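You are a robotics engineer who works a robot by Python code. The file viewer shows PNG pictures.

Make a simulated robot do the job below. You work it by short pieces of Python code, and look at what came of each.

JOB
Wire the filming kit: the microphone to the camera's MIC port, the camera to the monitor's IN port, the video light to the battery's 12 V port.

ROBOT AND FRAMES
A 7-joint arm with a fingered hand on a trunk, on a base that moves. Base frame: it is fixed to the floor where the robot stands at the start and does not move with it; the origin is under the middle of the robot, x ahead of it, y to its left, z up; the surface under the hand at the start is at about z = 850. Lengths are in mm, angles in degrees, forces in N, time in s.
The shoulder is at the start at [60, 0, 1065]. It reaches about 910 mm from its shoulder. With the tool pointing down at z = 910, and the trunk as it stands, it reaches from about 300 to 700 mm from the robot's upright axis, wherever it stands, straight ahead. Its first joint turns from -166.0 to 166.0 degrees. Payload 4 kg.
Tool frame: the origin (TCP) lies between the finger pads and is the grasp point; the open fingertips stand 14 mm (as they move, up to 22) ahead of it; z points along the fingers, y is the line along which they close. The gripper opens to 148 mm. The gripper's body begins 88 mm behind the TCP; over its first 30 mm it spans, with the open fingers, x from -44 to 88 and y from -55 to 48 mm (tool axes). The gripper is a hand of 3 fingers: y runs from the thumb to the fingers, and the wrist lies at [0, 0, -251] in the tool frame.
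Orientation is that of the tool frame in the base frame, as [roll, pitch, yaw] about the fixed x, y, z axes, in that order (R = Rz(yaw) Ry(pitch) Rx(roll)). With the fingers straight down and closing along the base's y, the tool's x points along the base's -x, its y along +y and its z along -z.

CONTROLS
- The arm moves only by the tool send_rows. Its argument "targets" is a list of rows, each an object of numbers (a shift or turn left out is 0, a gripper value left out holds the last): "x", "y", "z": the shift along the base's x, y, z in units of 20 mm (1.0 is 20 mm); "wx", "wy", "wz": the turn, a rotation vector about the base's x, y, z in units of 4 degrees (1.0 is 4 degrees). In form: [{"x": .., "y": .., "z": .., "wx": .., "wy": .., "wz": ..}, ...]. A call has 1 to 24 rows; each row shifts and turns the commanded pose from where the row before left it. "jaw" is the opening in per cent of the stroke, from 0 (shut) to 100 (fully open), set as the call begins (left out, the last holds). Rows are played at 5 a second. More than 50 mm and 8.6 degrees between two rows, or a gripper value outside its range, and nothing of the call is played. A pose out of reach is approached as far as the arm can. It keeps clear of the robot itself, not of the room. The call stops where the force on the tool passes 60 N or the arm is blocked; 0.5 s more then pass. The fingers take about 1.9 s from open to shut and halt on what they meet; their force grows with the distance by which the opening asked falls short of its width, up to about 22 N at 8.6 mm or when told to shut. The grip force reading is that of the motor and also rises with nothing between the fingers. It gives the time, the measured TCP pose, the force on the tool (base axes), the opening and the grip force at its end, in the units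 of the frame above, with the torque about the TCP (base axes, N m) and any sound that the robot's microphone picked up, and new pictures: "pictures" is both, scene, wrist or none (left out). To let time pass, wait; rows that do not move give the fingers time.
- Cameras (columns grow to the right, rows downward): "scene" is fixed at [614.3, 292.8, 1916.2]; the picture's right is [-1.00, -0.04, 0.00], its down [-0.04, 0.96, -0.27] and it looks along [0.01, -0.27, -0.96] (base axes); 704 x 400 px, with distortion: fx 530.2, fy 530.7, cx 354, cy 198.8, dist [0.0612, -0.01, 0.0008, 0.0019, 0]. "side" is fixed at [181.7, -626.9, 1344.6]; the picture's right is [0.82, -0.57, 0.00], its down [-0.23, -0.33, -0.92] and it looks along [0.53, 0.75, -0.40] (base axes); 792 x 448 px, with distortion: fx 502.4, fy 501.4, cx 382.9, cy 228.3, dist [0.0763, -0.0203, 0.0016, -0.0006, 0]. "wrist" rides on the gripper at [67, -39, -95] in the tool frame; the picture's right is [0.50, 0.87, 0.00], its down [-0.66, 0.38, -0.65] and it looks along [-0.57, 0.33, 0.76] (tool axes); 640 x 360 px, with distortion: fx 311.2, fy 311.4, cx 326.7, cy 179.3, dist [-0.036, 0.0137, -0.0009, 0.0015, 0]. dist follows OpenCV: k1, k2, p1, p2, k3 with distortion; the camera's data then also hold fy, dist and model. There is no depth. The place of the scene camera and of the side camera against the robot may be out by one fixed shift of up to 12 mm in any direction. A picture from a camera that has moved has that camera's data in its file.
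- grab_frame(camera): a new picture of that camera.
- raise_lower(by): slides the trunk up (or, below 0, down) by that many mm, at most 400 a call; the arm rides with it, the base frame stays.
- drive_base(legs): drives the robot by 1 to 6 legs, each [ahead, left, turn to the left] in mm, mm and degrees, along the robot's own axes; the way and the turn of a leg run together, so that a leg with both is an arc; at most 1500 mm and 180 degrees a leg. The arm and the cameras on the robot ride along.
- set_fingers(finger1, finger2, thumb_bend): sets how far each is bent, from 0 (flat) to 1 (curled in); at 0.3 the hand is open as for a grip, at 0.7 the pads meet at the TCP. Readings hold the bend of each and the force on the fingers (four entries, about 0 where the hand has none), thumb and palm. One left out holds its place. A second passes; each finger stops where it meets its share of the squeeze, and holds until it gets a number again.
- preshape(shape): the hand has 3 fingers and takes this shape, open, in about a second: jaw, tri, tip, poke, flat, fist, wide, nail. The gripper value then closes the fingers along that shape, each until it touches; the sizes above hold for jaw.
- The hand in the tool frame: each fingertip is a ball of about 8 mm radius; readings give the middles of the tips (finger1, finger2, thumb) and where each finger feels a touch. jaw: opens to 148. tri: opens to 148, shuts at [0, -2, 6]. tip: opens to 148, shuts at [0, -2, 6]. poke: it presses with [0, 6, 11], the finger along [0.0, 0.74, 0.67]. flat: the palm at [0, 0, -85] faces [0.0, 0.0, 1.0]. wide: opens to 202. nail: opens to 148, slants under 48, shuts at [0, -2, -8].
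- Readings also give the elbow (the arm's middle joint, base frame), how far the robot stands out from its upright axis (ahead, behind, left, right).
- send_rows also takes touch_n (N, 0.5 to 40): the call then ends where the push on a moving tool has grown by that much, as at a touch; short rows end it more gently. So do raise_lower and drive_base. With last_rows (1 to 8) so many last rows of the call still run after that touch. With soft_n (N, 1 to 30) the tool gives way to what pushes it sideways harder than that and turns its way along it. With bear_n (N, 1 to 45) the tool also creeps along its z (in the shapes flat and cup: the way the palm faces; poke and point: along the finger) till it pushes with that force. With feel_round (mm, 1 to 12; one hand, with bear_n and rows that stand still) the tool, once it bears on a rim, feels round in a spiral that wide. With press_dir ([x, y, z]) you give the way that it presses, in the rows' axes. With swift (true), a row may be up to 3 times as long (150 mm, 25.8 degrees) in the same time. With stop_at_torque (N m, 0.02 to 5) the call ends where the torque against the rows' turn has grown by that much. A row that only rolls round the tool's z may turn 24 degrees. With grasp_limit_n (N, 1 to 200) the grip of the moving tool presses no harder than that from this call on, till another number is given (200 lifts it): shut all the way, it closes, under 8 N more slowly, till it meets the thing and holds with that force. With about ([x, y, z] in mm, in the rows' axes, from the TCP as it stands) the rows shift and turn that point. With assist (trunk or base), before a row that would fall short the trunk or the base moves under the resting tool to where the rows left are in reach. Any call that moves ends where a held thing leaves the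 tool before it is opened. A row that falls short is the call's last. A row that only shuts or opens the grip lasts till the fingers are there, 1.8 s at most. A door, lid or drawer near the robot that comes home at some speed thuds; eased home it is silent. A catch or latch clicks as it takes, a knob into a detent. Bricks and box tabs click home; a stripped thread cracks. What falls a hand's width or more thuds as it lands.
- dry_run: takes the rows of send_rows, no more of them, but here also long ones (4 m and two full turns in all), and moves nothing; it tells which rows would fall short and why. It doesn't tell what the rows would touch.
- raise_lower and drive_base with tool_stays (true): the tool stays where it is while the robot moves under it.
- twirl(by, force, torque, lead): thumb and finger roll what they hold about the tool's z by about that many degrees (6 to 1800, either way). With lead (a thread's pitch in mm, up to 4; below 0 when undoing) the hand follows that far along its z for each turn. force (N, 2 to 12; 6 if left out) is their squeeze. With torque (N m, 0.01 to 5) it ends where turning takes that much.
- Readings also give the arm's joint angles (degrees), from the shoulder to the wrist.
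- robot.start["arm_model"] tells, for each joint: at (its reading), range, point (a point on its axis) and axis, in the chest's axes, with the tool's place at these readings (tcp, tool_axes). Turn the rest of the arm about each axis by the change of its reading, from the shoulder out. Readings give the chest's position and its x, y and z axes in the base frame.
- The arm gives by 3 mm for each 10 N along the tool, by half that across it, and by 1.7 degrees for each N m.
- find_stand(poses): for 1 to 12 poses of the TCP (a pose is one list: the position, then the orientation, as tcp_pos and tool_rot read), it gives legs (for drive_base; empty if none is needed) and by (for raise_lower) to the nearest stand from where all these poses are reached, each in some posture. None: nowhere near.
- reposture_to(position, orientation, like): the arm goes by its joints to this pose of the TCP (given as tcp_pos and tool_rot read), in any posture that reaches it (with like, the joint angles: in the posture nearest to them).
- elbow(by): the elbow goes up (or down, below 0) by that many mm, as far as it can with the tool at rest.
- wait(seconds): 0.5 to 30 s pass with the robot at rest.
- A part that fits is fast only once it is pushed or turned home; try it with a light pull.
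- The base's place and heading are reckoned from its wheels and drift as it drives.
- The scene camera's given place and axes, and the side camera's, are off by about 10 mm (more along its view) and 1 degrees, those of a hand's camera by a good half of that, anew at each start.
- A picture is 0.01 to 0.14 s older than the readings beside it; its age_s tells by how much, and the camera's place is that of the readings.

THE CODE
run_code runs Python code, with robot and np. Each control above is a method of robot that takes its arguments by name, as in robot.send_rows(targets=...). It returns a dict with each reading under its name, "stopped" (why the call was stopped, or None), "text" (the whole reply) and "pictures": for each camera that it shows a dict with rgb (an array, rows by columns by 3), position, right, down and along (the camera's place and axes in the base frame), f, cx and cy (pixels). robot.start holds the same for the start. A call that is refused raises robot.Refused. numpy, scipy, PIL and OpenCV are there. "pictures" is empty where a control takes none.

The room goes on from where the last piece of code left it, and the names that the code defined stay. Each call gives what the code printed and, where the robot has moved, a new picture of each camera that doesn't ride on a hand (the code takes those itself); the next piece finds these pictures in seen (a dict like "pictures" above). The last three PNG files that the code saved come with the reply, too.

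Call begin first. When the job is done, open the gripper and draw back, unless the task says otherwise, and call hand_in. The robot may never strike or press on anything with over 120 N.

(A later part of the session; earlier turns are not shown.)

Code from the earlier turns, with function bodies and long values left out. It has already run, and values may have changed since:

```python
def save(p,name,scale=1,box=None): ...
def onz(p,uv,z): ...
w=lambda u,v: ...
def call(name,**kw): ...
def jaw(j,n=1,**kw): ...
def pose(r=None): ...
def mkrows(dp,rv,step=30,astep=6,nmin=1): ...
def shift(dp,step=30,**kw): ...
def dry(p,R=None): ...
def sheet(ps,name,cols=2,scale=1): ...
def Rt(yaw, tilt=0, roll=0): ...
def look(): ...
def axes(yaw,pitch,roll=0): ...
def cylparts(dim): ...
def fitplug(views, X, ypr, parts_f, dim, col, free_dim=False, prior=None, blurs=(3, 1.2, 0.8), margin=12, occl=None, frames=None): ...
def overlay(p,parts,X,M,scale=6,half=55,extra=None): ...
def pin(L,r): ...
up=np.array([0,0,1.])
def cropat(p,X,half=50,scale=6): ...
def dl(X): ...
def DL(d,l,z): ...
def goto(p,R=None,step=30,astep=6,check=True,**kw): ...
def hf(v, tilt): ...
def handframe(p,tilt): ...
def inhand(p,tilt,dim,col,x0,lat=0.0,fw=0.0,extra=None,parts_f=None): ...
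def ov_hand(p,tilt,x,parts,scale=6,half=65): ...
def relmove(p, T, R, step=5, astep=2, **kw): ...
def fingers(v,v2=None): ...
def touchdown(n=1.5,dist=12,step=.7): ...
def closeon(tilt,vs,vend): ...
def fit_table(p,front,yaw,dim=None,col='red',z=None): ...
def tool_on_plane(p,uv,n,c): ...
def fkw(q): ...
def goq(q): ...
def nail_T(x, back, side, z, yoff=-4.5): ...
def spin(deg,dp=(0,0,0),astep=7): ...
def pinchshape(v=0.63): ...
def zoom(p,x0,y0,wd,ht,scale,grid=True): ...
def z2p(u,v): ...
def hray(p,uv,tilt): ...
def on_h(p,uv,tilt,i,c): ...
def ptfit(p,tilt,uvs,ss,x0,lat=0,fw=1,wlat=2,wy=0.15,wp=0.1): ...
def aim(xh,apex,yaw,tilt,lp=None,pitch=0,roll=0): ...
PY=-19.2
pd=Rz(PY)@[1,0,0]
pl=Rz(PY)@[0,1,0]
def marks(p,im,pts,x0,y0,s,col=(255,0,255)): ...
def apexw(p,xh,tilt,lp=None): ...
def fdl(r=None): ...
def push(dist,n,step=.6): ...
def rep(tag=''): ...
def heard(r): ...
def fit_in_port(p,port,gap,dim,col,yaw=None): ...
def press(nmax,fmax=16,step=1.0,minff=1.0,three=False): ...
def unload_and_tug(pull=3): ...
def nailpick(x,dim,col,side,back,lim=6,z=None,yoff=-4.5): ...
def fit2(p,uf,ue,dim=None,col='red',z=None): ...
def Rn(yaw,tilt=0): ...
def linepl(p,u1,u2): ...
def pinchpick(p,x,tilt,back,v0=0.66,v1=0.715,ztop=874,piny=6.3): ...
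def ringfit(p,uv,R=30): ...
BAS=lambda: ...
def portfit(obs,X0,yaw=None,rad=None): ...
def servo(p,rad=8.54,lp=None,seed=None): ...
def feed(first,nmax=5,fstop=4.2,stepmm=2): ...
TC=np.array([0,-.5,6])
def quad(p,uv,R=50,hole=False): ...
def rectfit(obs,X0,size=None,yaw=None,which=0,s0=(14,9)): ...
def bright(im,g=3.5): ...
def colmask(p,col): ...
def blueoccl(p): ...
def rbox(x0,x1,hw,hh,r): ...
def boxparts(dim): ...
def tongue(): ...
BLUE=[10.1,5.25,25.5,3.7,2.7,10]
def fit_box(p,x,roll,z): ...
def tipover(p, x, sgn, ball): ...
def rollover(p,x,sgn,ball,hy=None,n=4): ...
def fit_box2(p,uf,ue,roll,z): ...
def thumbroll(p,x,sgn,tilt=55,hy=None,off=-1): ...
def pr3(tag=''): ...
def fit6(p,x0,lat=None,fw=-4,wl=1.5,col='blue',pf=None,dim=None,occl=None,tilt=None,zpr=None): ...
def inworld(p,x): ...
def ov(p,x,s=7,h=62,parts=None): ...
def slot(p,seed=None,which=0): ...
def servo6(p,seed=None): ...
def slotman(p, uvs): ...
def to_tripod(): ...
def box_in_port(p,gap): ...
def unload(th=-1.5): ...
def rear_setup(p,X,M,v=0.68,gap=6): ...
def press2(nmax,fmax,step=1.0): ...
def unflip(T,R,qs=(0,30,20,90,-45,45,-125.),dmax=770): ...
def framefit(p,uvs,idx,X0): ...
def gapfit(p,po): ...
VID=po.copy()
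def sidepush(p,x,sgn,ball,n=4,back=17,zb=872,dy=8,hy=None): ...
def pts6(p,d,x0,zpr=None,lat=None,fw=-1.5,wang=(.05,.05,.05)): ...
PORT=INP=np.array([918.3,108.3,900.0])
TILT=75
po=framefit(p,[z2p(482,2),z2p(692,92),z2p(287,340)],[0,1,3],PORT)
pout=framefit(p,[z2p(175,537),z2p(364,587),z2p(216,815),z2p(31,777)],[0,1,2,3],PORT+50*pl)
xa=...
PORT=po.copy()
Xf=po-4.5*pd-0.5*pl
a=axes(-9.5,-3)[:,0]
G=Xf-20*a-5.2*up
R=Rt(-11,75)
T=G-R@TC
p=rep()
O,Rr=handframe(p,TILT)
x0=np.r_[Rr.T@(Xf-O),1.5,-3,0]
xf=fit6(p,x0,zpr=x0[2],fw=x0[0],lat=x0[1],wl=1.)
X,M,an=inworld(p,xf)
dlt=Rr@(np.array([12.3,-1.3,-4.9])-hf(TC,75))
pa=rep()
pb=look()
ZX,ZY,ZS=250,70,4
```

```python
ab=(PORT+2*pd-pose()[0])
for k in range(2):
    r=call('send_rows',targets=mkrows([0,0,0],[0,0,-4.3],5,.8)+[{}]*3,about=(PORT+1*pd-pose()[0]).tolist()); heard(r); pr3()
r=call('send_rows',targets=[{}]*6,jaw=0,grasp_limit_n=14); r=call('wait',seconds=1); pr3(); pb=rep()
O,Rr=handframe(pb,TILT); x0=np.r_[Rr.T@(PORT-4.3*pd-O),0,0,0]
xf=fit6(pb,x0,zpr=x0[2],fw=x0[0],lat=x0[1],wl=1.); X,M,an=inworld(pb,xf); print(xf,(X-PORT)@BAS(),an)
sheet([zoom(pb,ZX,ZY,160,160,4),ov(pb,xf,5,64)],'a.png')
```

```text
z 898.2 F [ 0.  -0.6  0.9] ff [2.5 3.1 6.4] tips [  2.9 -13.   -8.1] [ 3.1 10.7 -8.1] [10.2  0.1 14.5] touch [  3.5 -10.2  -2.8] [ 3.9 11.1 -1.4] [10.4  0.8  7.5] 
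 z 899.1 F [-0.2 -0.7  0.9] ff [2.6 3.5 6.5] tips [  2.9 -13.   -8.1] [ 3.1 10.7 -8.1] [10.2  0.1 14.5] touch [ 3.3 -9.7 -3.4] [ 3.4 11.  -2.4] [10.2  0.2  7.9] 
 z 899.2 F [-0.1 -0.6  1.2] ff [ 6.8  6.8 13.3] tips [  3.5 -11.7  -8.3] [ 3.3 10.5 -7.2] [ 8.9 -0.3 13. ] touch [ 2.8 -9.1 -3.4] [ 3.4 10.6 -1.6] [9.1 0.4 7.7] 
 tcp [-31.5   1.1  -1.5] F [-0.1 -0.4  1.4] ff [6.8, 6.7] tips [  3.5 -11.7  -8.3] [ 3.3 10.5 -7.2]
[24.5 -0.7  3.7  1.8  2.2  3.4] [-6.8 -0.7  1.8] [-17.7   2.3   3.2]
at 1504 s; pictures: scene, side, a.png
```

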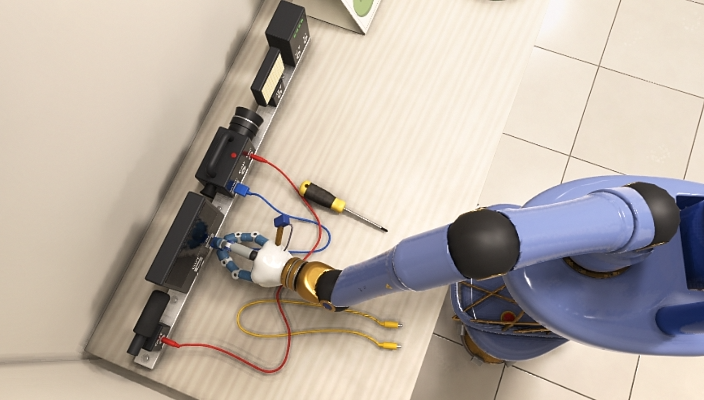

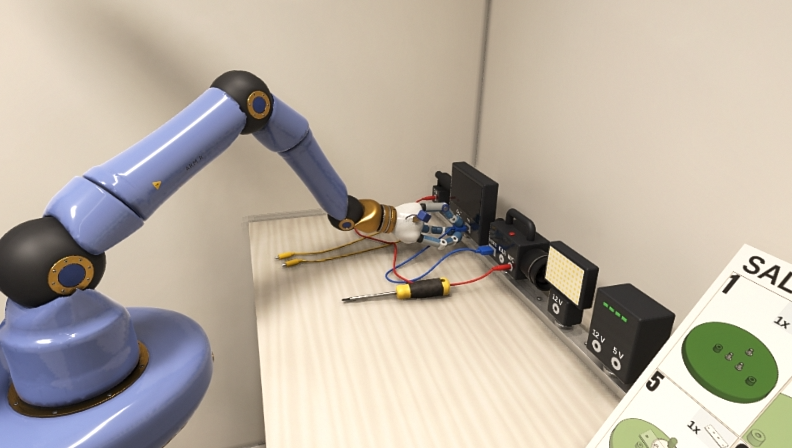

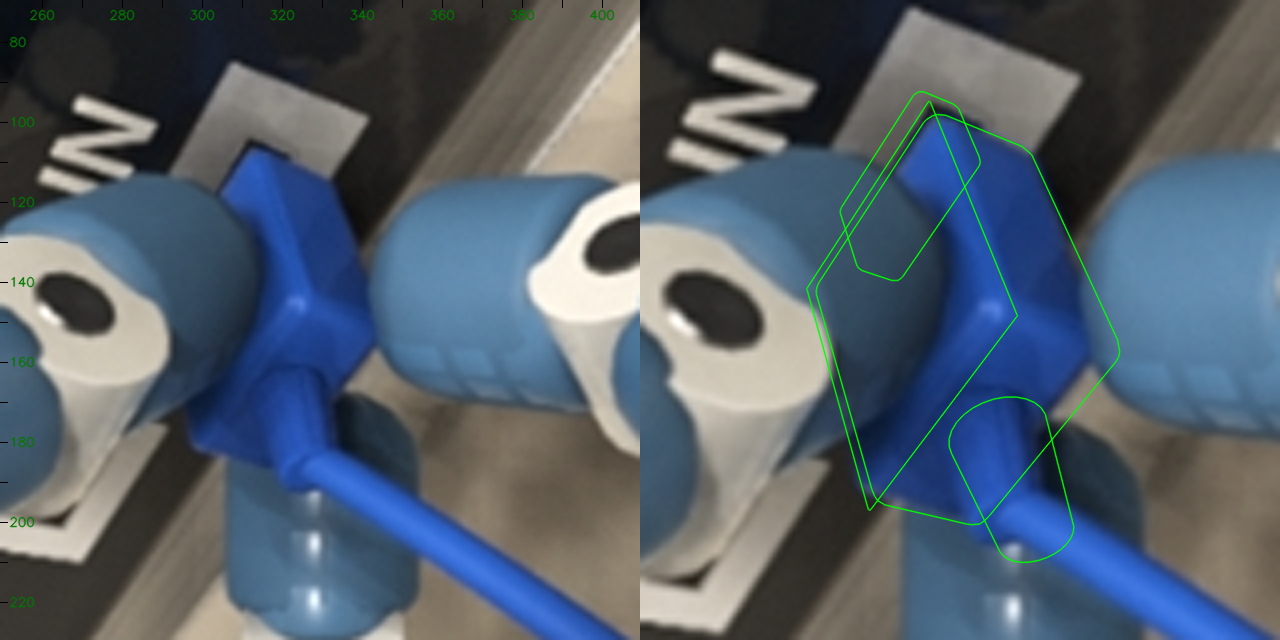

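```python
ims=press(16,fmax=16,three=True)
sheet(ims[-8:],'a.png',4)
```

```text
0 tcp [-31.2   1.7  -0.9] F [-1.9 -0.2  0.9] ff [10.4  9.2 18.3] tips [  3.5 -11.7  -8.3] [ 2.8 10.3 -6.5] [ 8.9 -0.3 13. ]
1 tcp [-31.    1.6  -0.6] F [-3.5 -1.   1.1] ff [10.5  9.6 18.5] tips [  1.9 -11.5  -7.7] [ 2.8 10.3 -6.5] [ 8.9 -0.3 13. ]
2 tcp [-30.8   1.5  -0.1] F [-5.9 -0.3 -0.3] ff [10.6 10.1 18.4] tips [  2.4 -12.5  -6.8] [ 2.8 10.3 -6.5] [ 8.9 -0.3 13. ]
3 tcp [-30.6   1.7  -0.1] F [-7.9 -1.4  0.7] ff [11.1 10.4 19. ] tips [  2.4 -12.5  -6.8] [ 2.8 10.3 -6.5] [ 8.9 -0.3 13. ]
4 tcp [-29.7   1.4  -1.1] F [-9.6 -1.3  0.5] ff [11.9 10.7 20.1] tips [  2.4 -12.5  -6.8] [ 2.8 10.3 -6.5] [ 8.5 -0.5 13.8]
5 tcp [-29.3   1.4  -1. ] F [-10.5  -1.6   1. ] ff [12.1 10.6 20.1] tips [  2.4 -12.5  -6.8] [ 2.8 10.3 -6.5] [ 8.5 -0.5 13.8]
6 tcp [-29.3   0.9   0.2] F [-12.8  -1.5   0.7] ff [12.  11.  20.1] tips [  2.4 -12.5  -6.8] [ 2.8 10.3 -6.5] [ 8.5 -0.5 13.8]
7 tcp [-29.    0.7   0.3] F [-13.3  -1.3   0.3] ff [12.1 11.1 20.2] tips [  2.4 -12.5  -6.8] [ 3.2 10.3 -9.3] [ 8.5 -0.5 13.8]
8 tcp [-27.6   0.9   0.1] F [-14.8  -1.7   0.7] ff [12.3 11.2 20.4] tips [  2.4 -12.5  -6.8] [ 2.8  9.  -7.2] [ 8.5 -0.1 12.5]
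9 tcp [-25.1  -0.5   0.7] F [-12.1  -1.5   1.5] ff [11.5 10.9 20.6] tips [  2.4 -12.5  -6.8] [ 2.8  9.  -7.2] [ 8.7 -0.  13.3]
   heard: snap
10 tcp [-25.    0.9   0.4] F [-9.4 -1.3  0.9] ff [10.7 10.6 19.7] tips [  2.4 -12.5  -6.8] [ 3.2  8.5 -7.3] [ 8.7 -0.  13.3]
at 1519 s; pictures: scene, side, a.png
```

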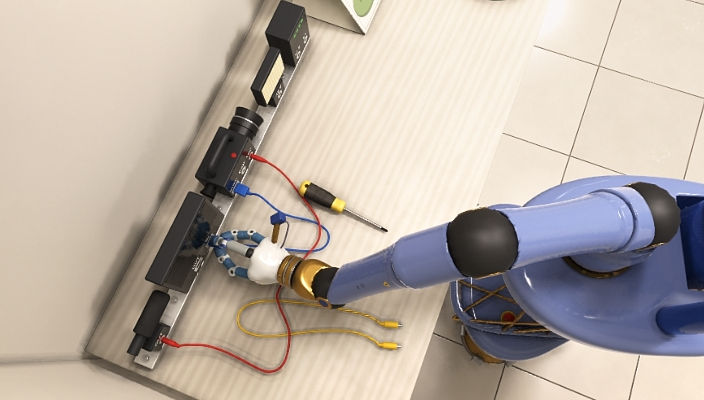

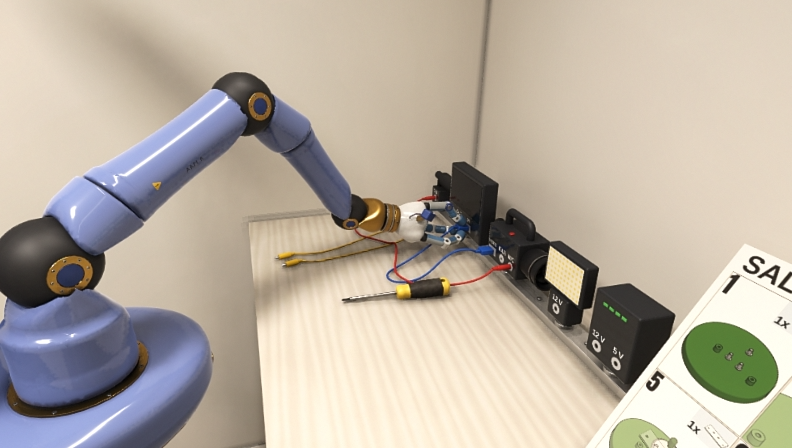

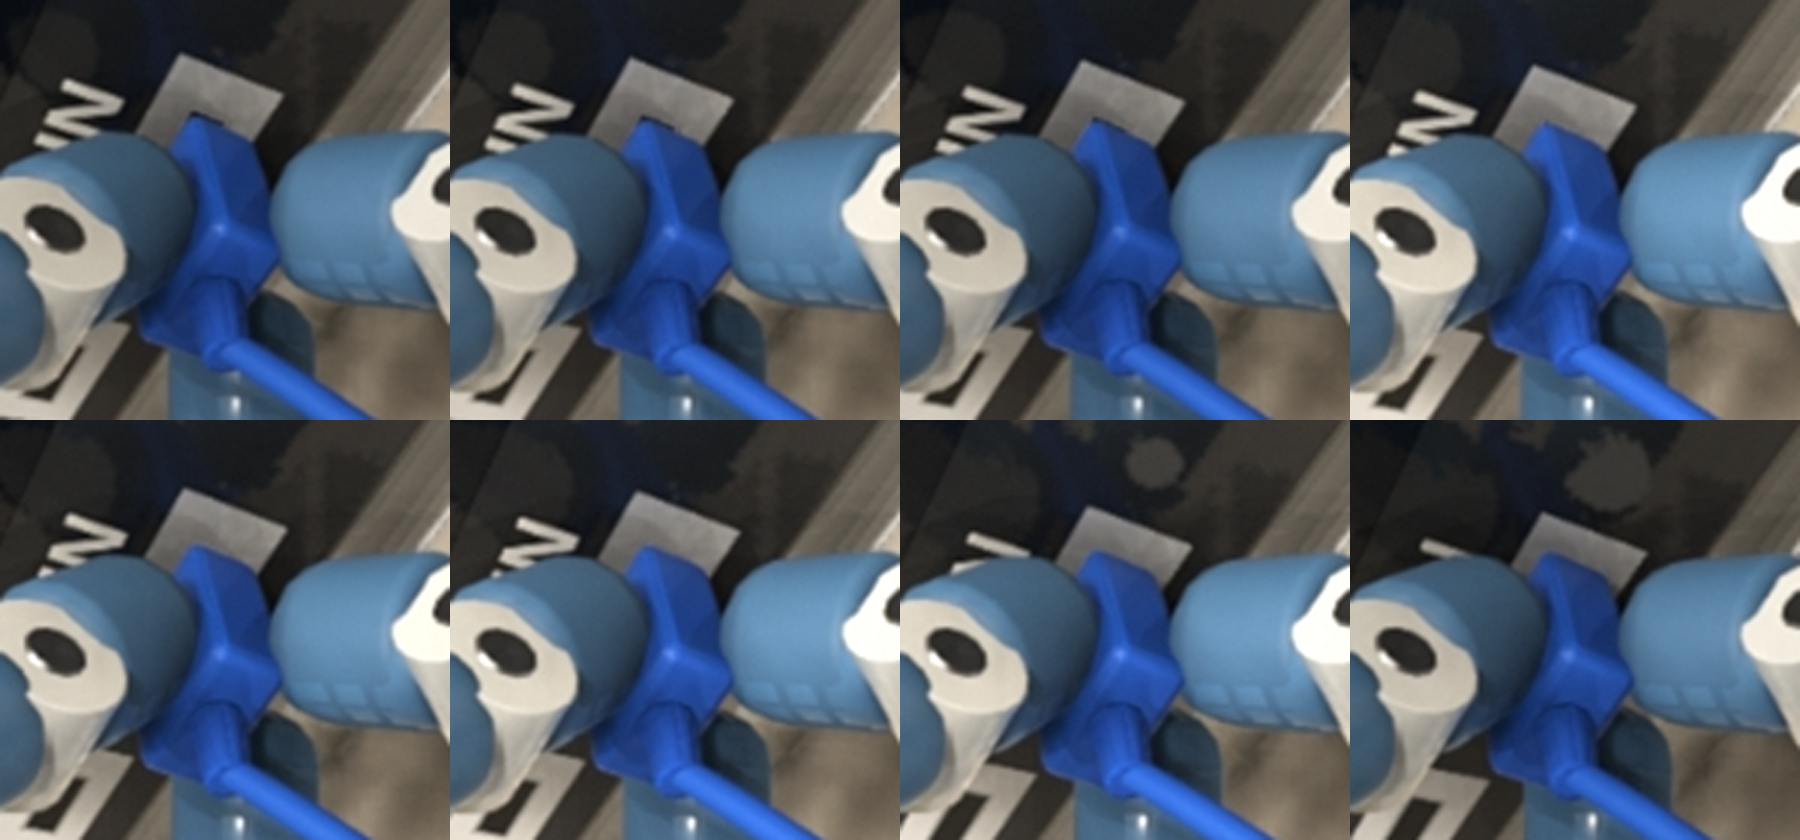

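```python
ims=press(5,fmax=14.5,step=.8,three=True)
unload_and_tug(3); pb=rep()
r=jaw(21,6); r=call('wait',seconds=.5); pr3(); pc=look()
sheet([zoom(pb,ZX,ZY,170,160,ZS),zoom(pc,ZX,ZY,170,160,ZS)],'a.png')
```

```text
0 tcp [-24.8   0.8   0.6] F [-11.2  -0.4   0.7] ff [11.2 10.9 19.8] tips [  2.6 -10.9  -7.1] [ 2.8  9.  -7.9] [ 8.7 -0.  13.3]
1 tcp [-24.8   0.8   0.6] F [-11.2  -0.1   0.6] ff [11.2 11.  19.7] tips [  2.6 -10.9  -7.1] [ 2.8  9.  -7.9] [ 8.7 -0.  13.3]
2 tcp [-24.5   1.    0.6] F [-12.9  -0.6   1. ] ff [11.6 11.4 20.1] tips [  2.6 -10.9  -7.1] [ 2.8  9.  -7.9] [ 7.6  0.3 11.9]
3 tcp [-22.3   0.    1.1] F [-15.5  -0.    0.9] ff [12.  12.1 21. ] tips [  1.8 -10.3  -7.7] [ 2.8  9.  -7.9] [ 7.6  0.3 11.9]
tug 10 [-25.1  -1.3   0.4] [ 3.6  2.  -1.8]
rest [ 2.4  1.3 -1.1]
 tcp [-24.9  -1.7   0.4] F [ 2.   1.5 -1.4] ff [10.0, 10.0] tips [  2.9 -11.1  -7.2] [ 3.3  8.9 -7.3]
 z 901.7 F [-0.2  0.1  0. ] ff [0. 0. 0.] tips [  2.3 -19.3 -12.3] [  1.1  21.4 -13. ] [12.4 -0.4 21.1] touch
at 1549 s; pictures: scene, side, a.png
```

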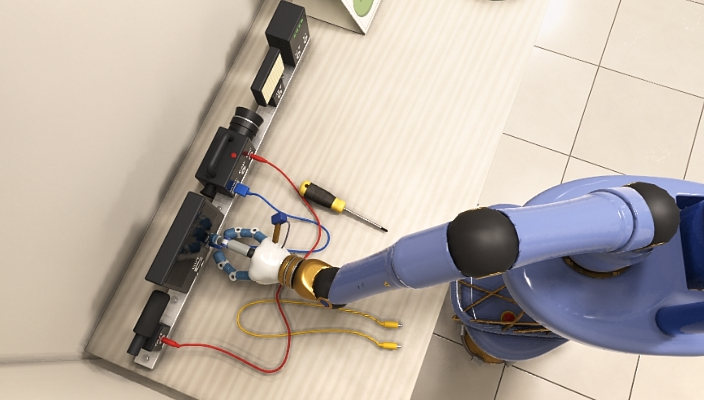

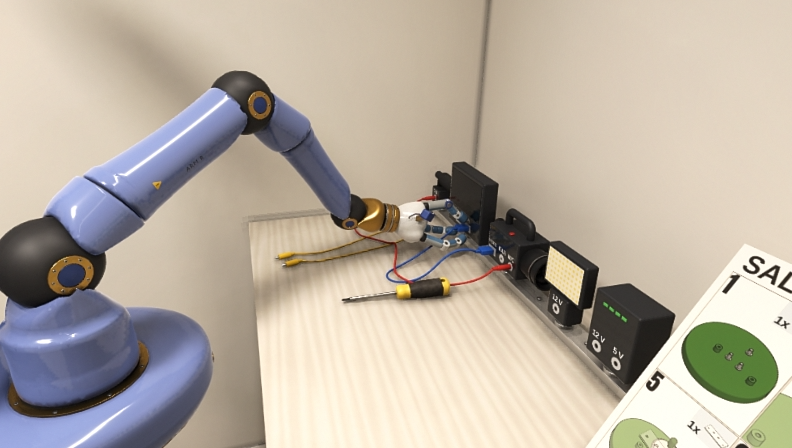

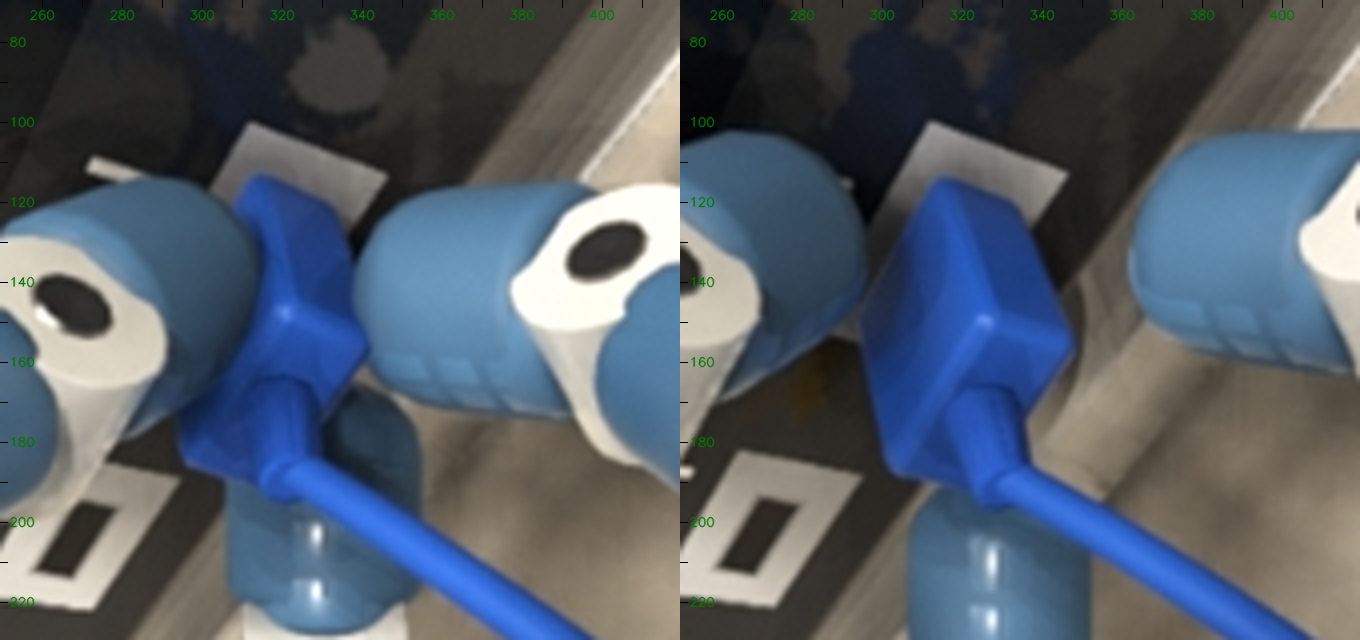

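```python
r=shift(-18*pd+4*up,step=3); r=shift(-20*pd+16*up,step=4); r=shift(-30*pd+35*up,step=8); pr3()
for t in (68,60,45,30):
    T=DL(735,408,975)
    r=goto(T,Rt(PY,t),step=10,astep=3); print(r['joint angles'],dl(r['elbow']))
TILT=30
r=call('wait',seconds=.5); p=look(); save(p,'a.png',2)
```

```text
z 957.0 F [ 0.2 -1.2  0.3] ff [0.  0.  0.1] tips [  2.3 -19.3 -12.3] [  1.1  21.4 -13. ] [12.4 -0.4 21.1] touch 
[-21.3, 38.4, -3.1, 102.2, -118.2, 40.2, -36.2] [ 314.4  268.5 1294.3]
[-19.9, 36.2, -3.1, 99.0, -104.8, 31.3, -50.5] [ 313.5  256.8 1304.6]
[-8.7, 36.4, 9.1, 88.1, -64.4, 32.0, -96.5] [ 332.8  227.2 1303.2]
[1.8, 42.2, 23.4, 72.9, -43.3, 48.0, -123.4] [ 370.7  203.3 1281.9]
at 1560 s; pictures: scene, side, a.png
```

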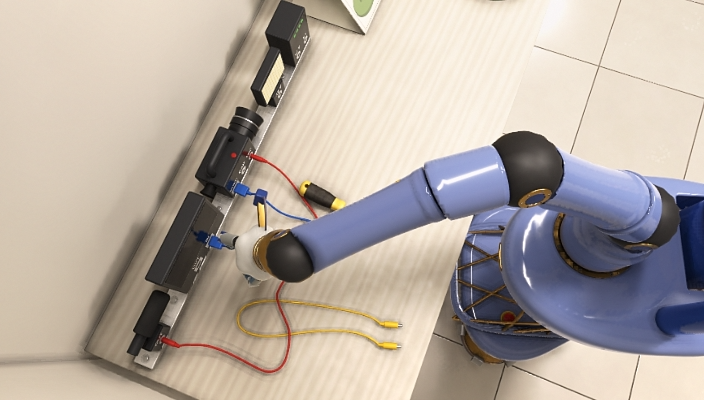

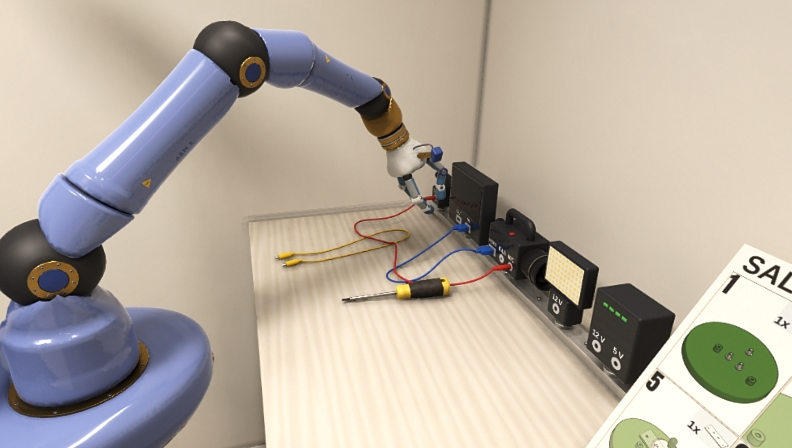

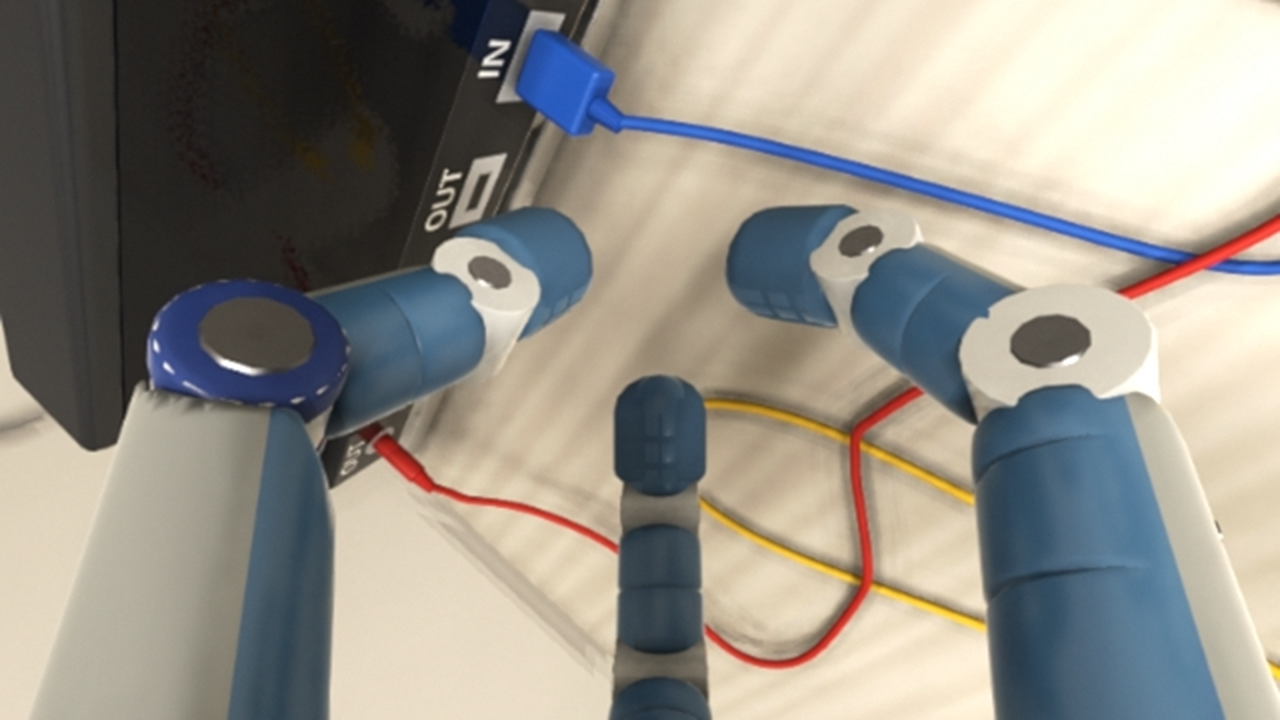

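```python
ZX,ZY,ZS=230,0,11
save(zoom(p,ZX,ZY,95,75,ZS),'a.png')
```

```text
at 1560 s; pictures: a.png
```

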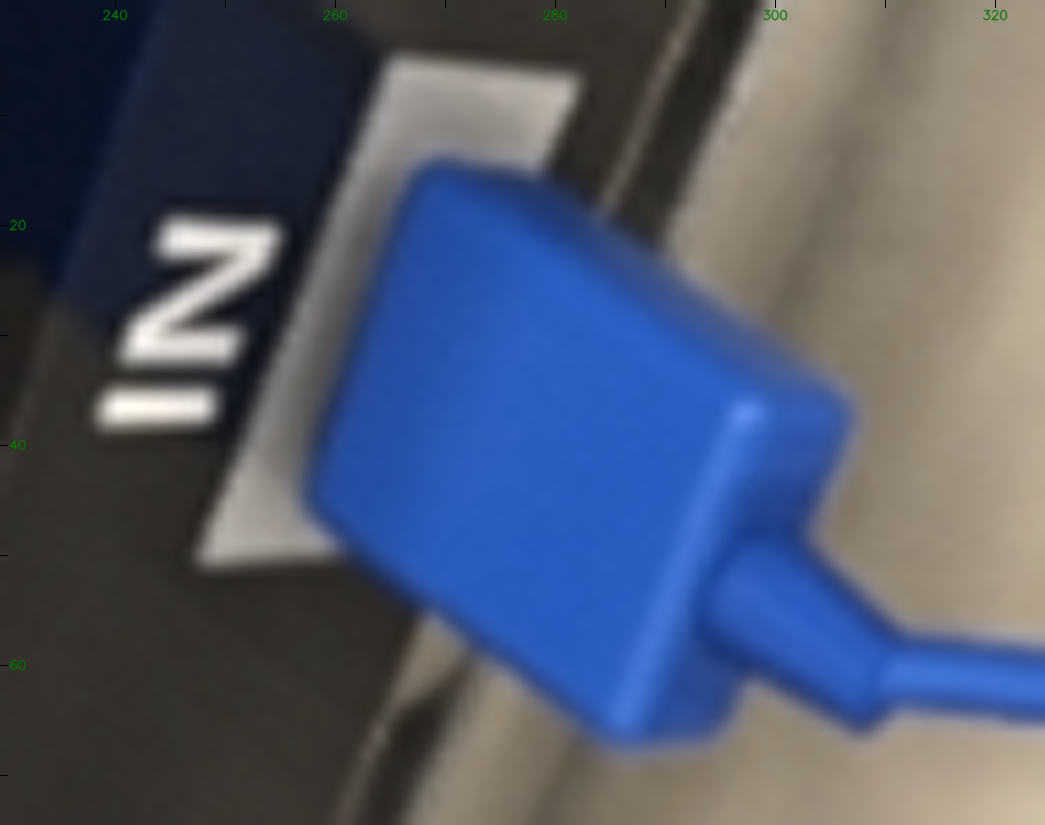

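```python
po=framefit(p,[z2p(385,52),z2p(587,74),z2p(192,571)],[0,1,3],PORT); xg=gapfit(p,po)
imB=overlay(p,boxparts(BLUE),xg[:3],axes(*xg[3:5]),10,40)
pB=p
r=shift((VID-INP)@pl*pl+3*pd*0,step=20); r=call('wait',seconds=.5); p=look(); print(dl(pose()[0]),dl(VID))
sheet([zoom(p,ZX,ZY,95,75,ZS)],'a.png',1); save(p,'b.png',2)
```

```text
frame [915.3 107.9 905.9 -19. ] [ 0.4  0.  -0.2  0.  -0.3 -0.   0.2]
gap [-0.5 -0.  -0. ] [-15.7   0.3]
[735.8 289.8 973.5] [831.4 291.  901.2]
at 1562 s; pictures: scene, side, a.png, b.png
```

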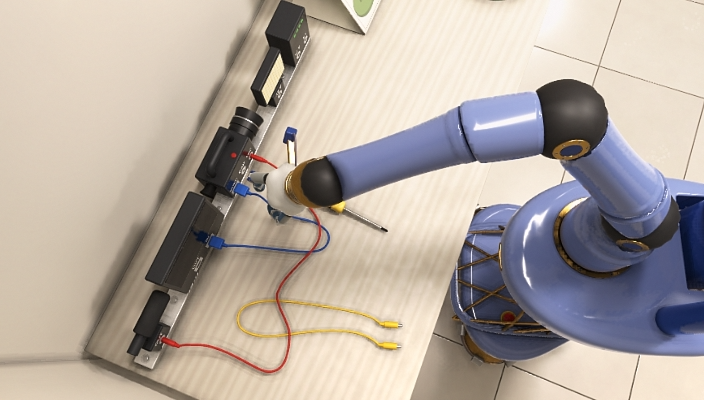

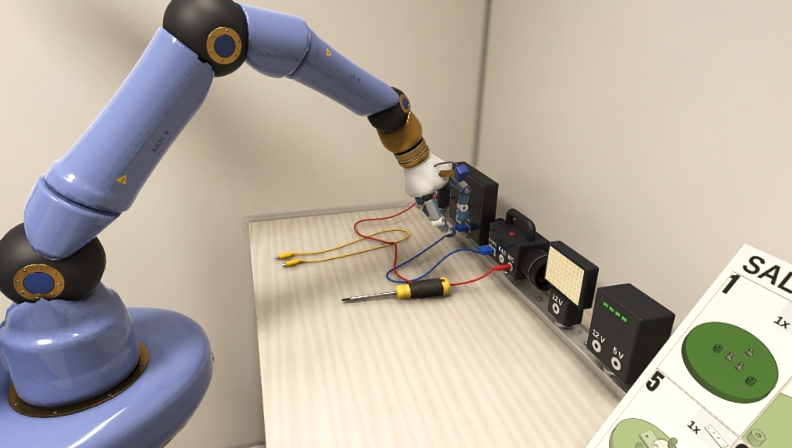

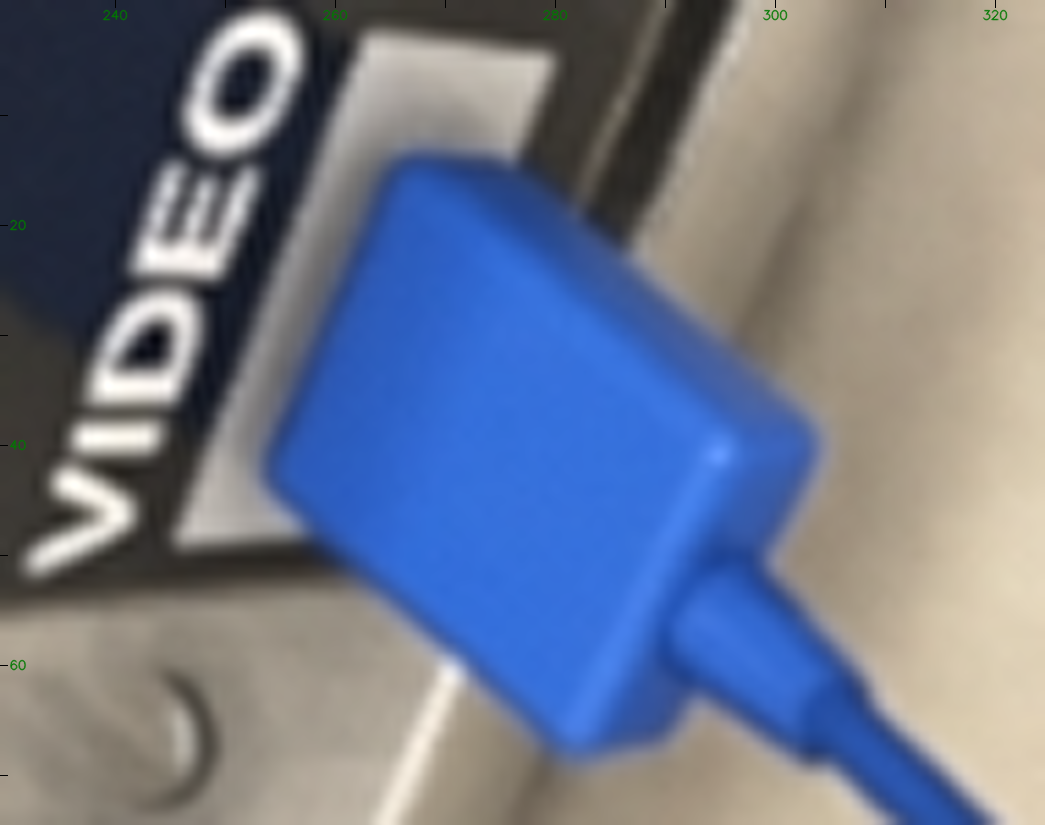

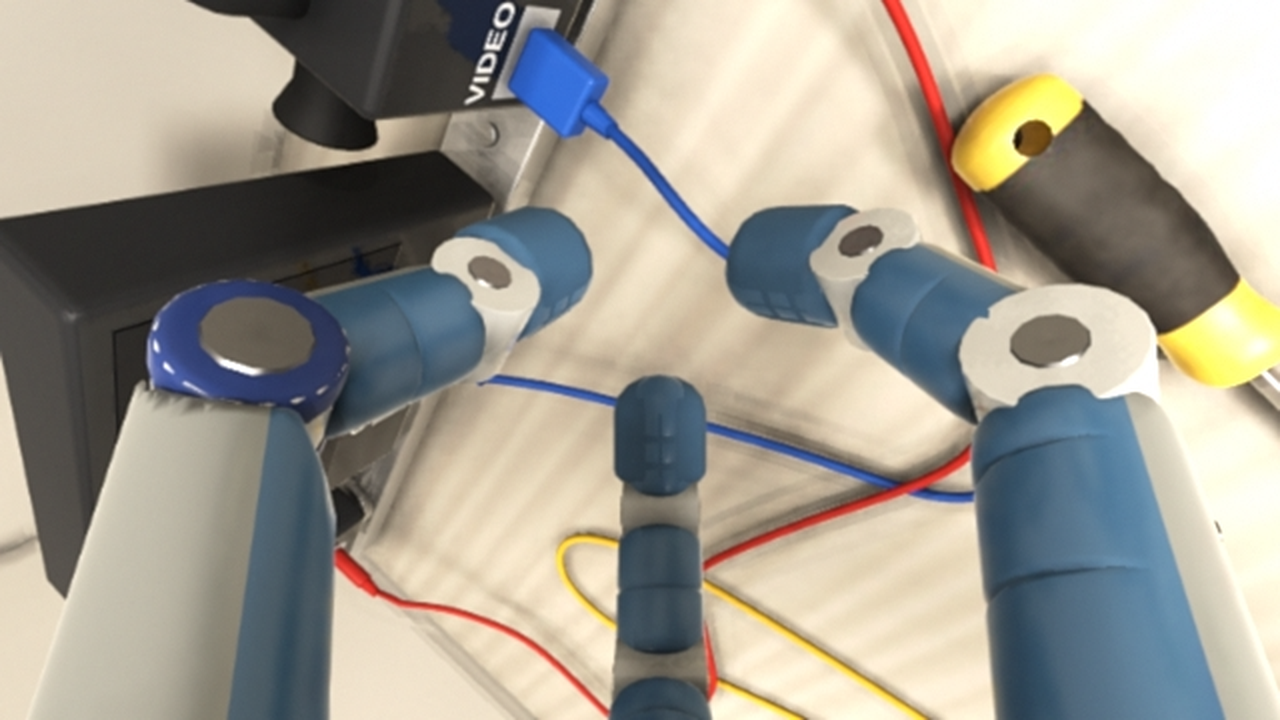

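```python
po=framefit(p,[z2p(362,27),z2p(563,54),z2p(168,553)],[0,1,3],VID); xg=gapfit(p,po)
sheet([imB,overlay(p,boxparts(BLUE),xg[:3],axes(*xg[3:5]),10,40)],'a.png')
```

```text
frame [876.8  -4.2 904.  -19. ] [ 0.3  0.2 -0.  -0.1 -0.3 -0.1  0.2]
gap [-0.2  0.2 -0.1] [-21.5   1.2]
at 1562 s; pictures: a.png
```

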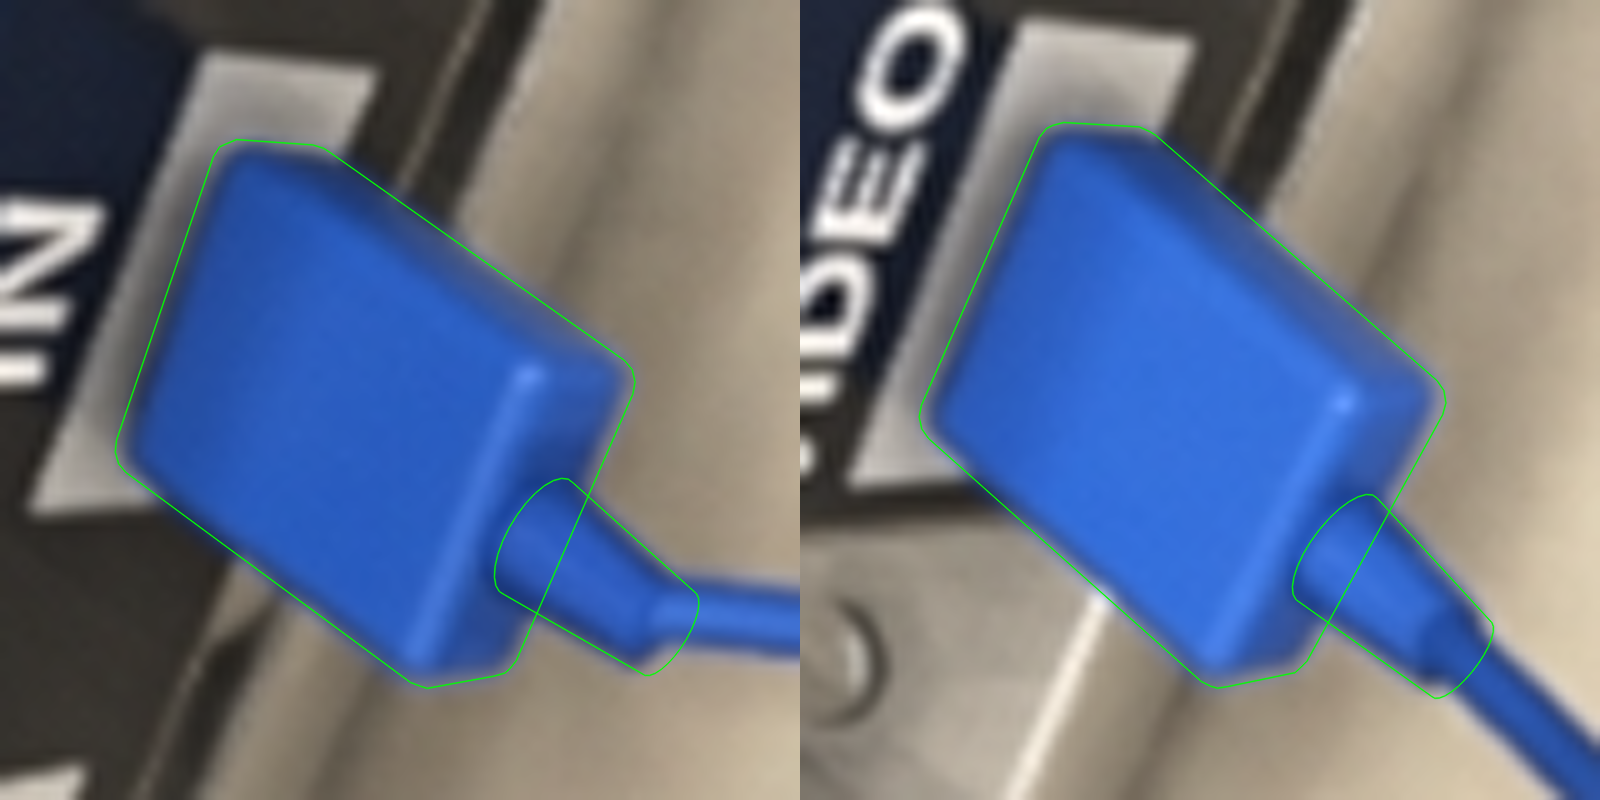

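```python
r=goto(DL(640,330,1010),Rt(-45,15),step=25,astep=5); print(r['joint angles'])
r=goto(DL(480,400,1000),Rt(-100,0),step=25,astep=6); print(r['joint angles'])
r=spin(-170); print(r['joint angles'])
r=call('preshape',shape='nail'); r=jaw(24,4,grasp_limit_n=6); TILT=0
r=call('wait',seconds=.5); p=look(); save(p,'a.png',2); print(r['fingertips'],r['width'],r['tool_rot'])
```

```text
[7.9, 30.3, 24.8, 82.0, -27.6, 64.5, -111.1]
[-2.7, 19.8, 21.8, 97.3, -8.3, 64.3, -52.9]
[-25.1, 18.8, -6.5, 97.4, 2.3, 63.8, 108.4]
[[22.4, 13.8, -8.6], [-21.1, 12.3, -8.4], [-0.7, -26.5, -8.1]] 36.3 [180.0, -0.1, -0.1]
at 1576 s; pictures: scene, side, a.png
```

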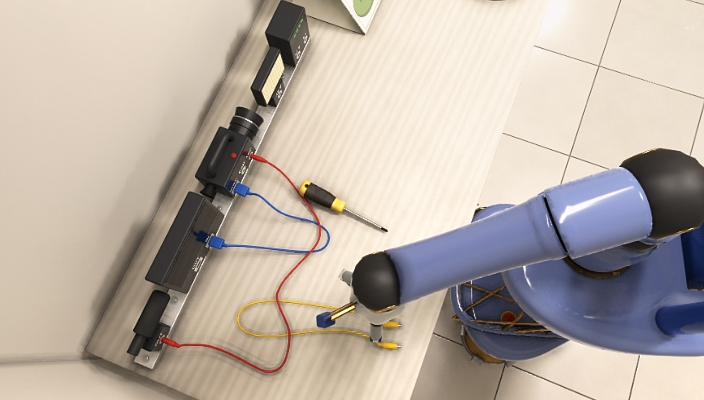

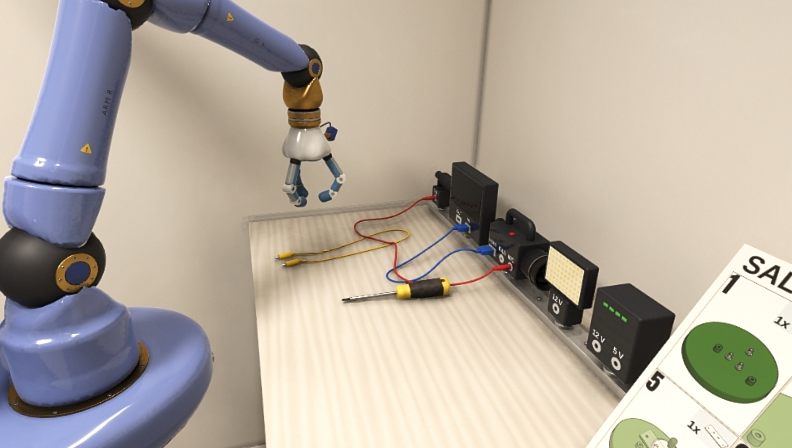

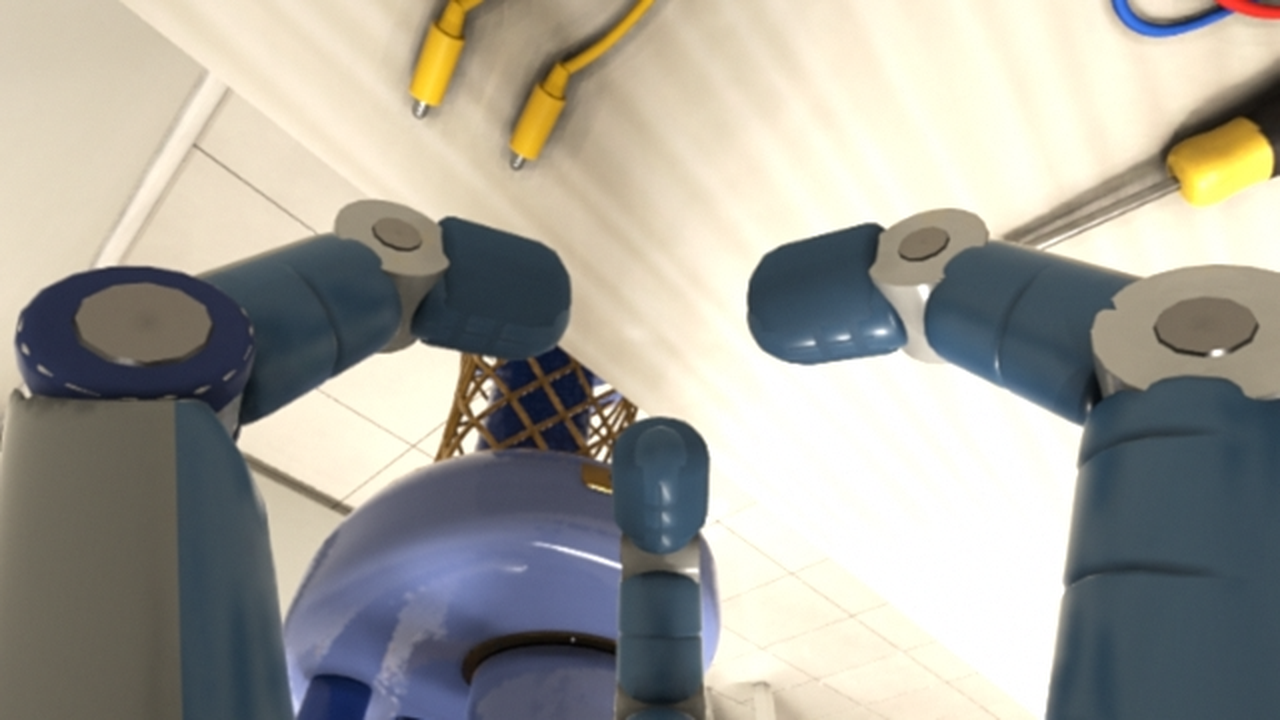

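```python
pA=p
f1=onz(p,w(524,152),856); e1=onz(p,w(560,68),856); f2=onz(p,w(424,100),856); e2=onz(p,w(455,5),856)
print(f1,e1,f2,e2,dl(f1),dl(f2))
y1=np.degrees(np.arctan2(*(f1-e1)[1::-1])); y2=np.degrees(np.arctan2(*(f2-e2)[1::-1])); print(y1,y2)
T=(f1+e1)/2+[0,12,0]; T[2]=905
r=goto(T,Rt(90,0),step=15); r=call('wait',seconds=.5); p=look(); pB_=p
save(p,'a.png',2)
```

```text
[541.3 249.  856. ] [576.5 249.6 856. ] [541.5 288.7 856. ] [577.5 288.7 856. ] [427.1 415.4 856. ] [414.1 453.  856. ]
-179.05940332777863 179.86298575760915
at 1579 s; pictures: scene, side, a.png
```

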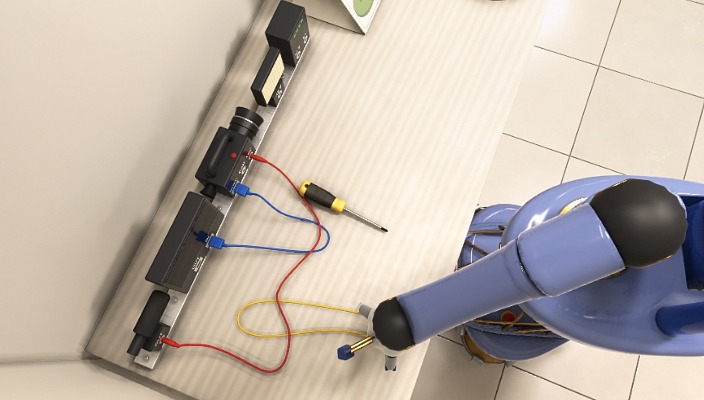

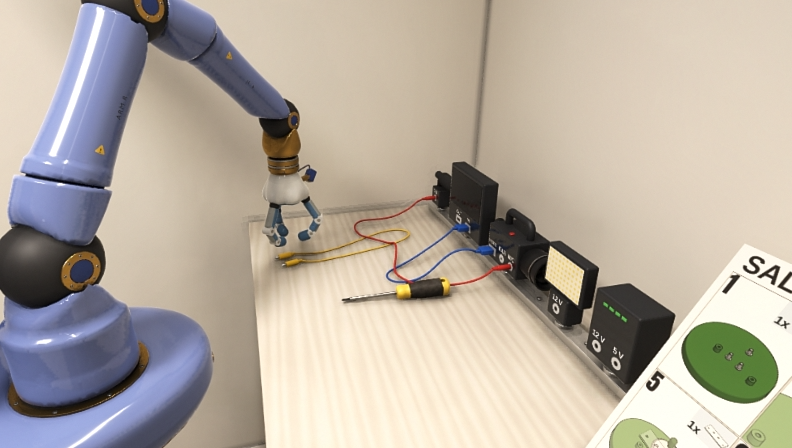

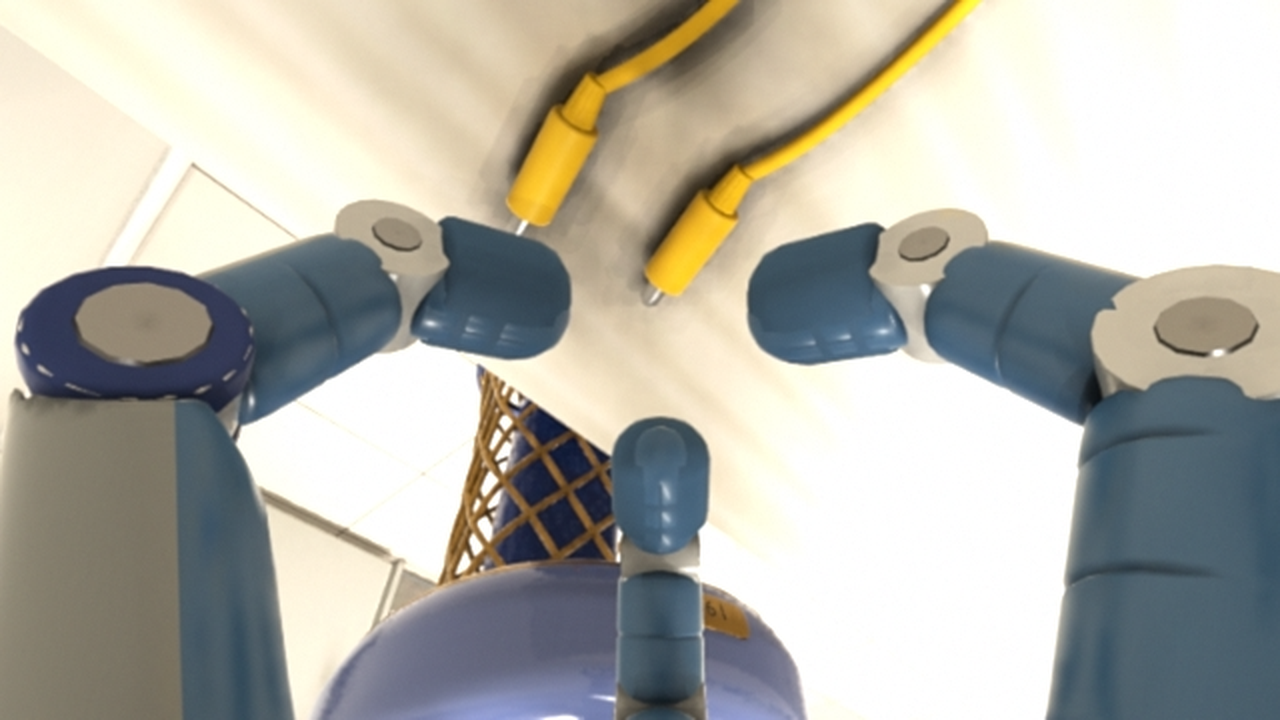

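```python
res=[]
for f_,y_ in ((f1,y1),(f2,y2)):
    x,s=fitplug([p],[f_[0],f_[1],856.6],[y_,0],cylparts,[5.8,26,3.8,2.7,10],'yellow',free_dim=True,prior=lambda x:np.array([(x[2]-850.85-x[5])*5,x[4]*1.,(x[9]-10)*1.]),blurs=(4,2,1,.8))
    print(x); res.append(x)
sheet([overlay(p,cylparts(x[5:])+pin(10,2.75),x[:3],axes(*x[3:5]),7,50) for x in res],'a.png')
```

```text
[ 543.1  251.7  856.8 -181.5   -0.     6.    25.1    4.2    3.    11.7]
[544.3 290.7 856.7 178.   -0.    5.9  25.2   4.1   3.2  11.6]
at 1579 s; pictures: a.png
```

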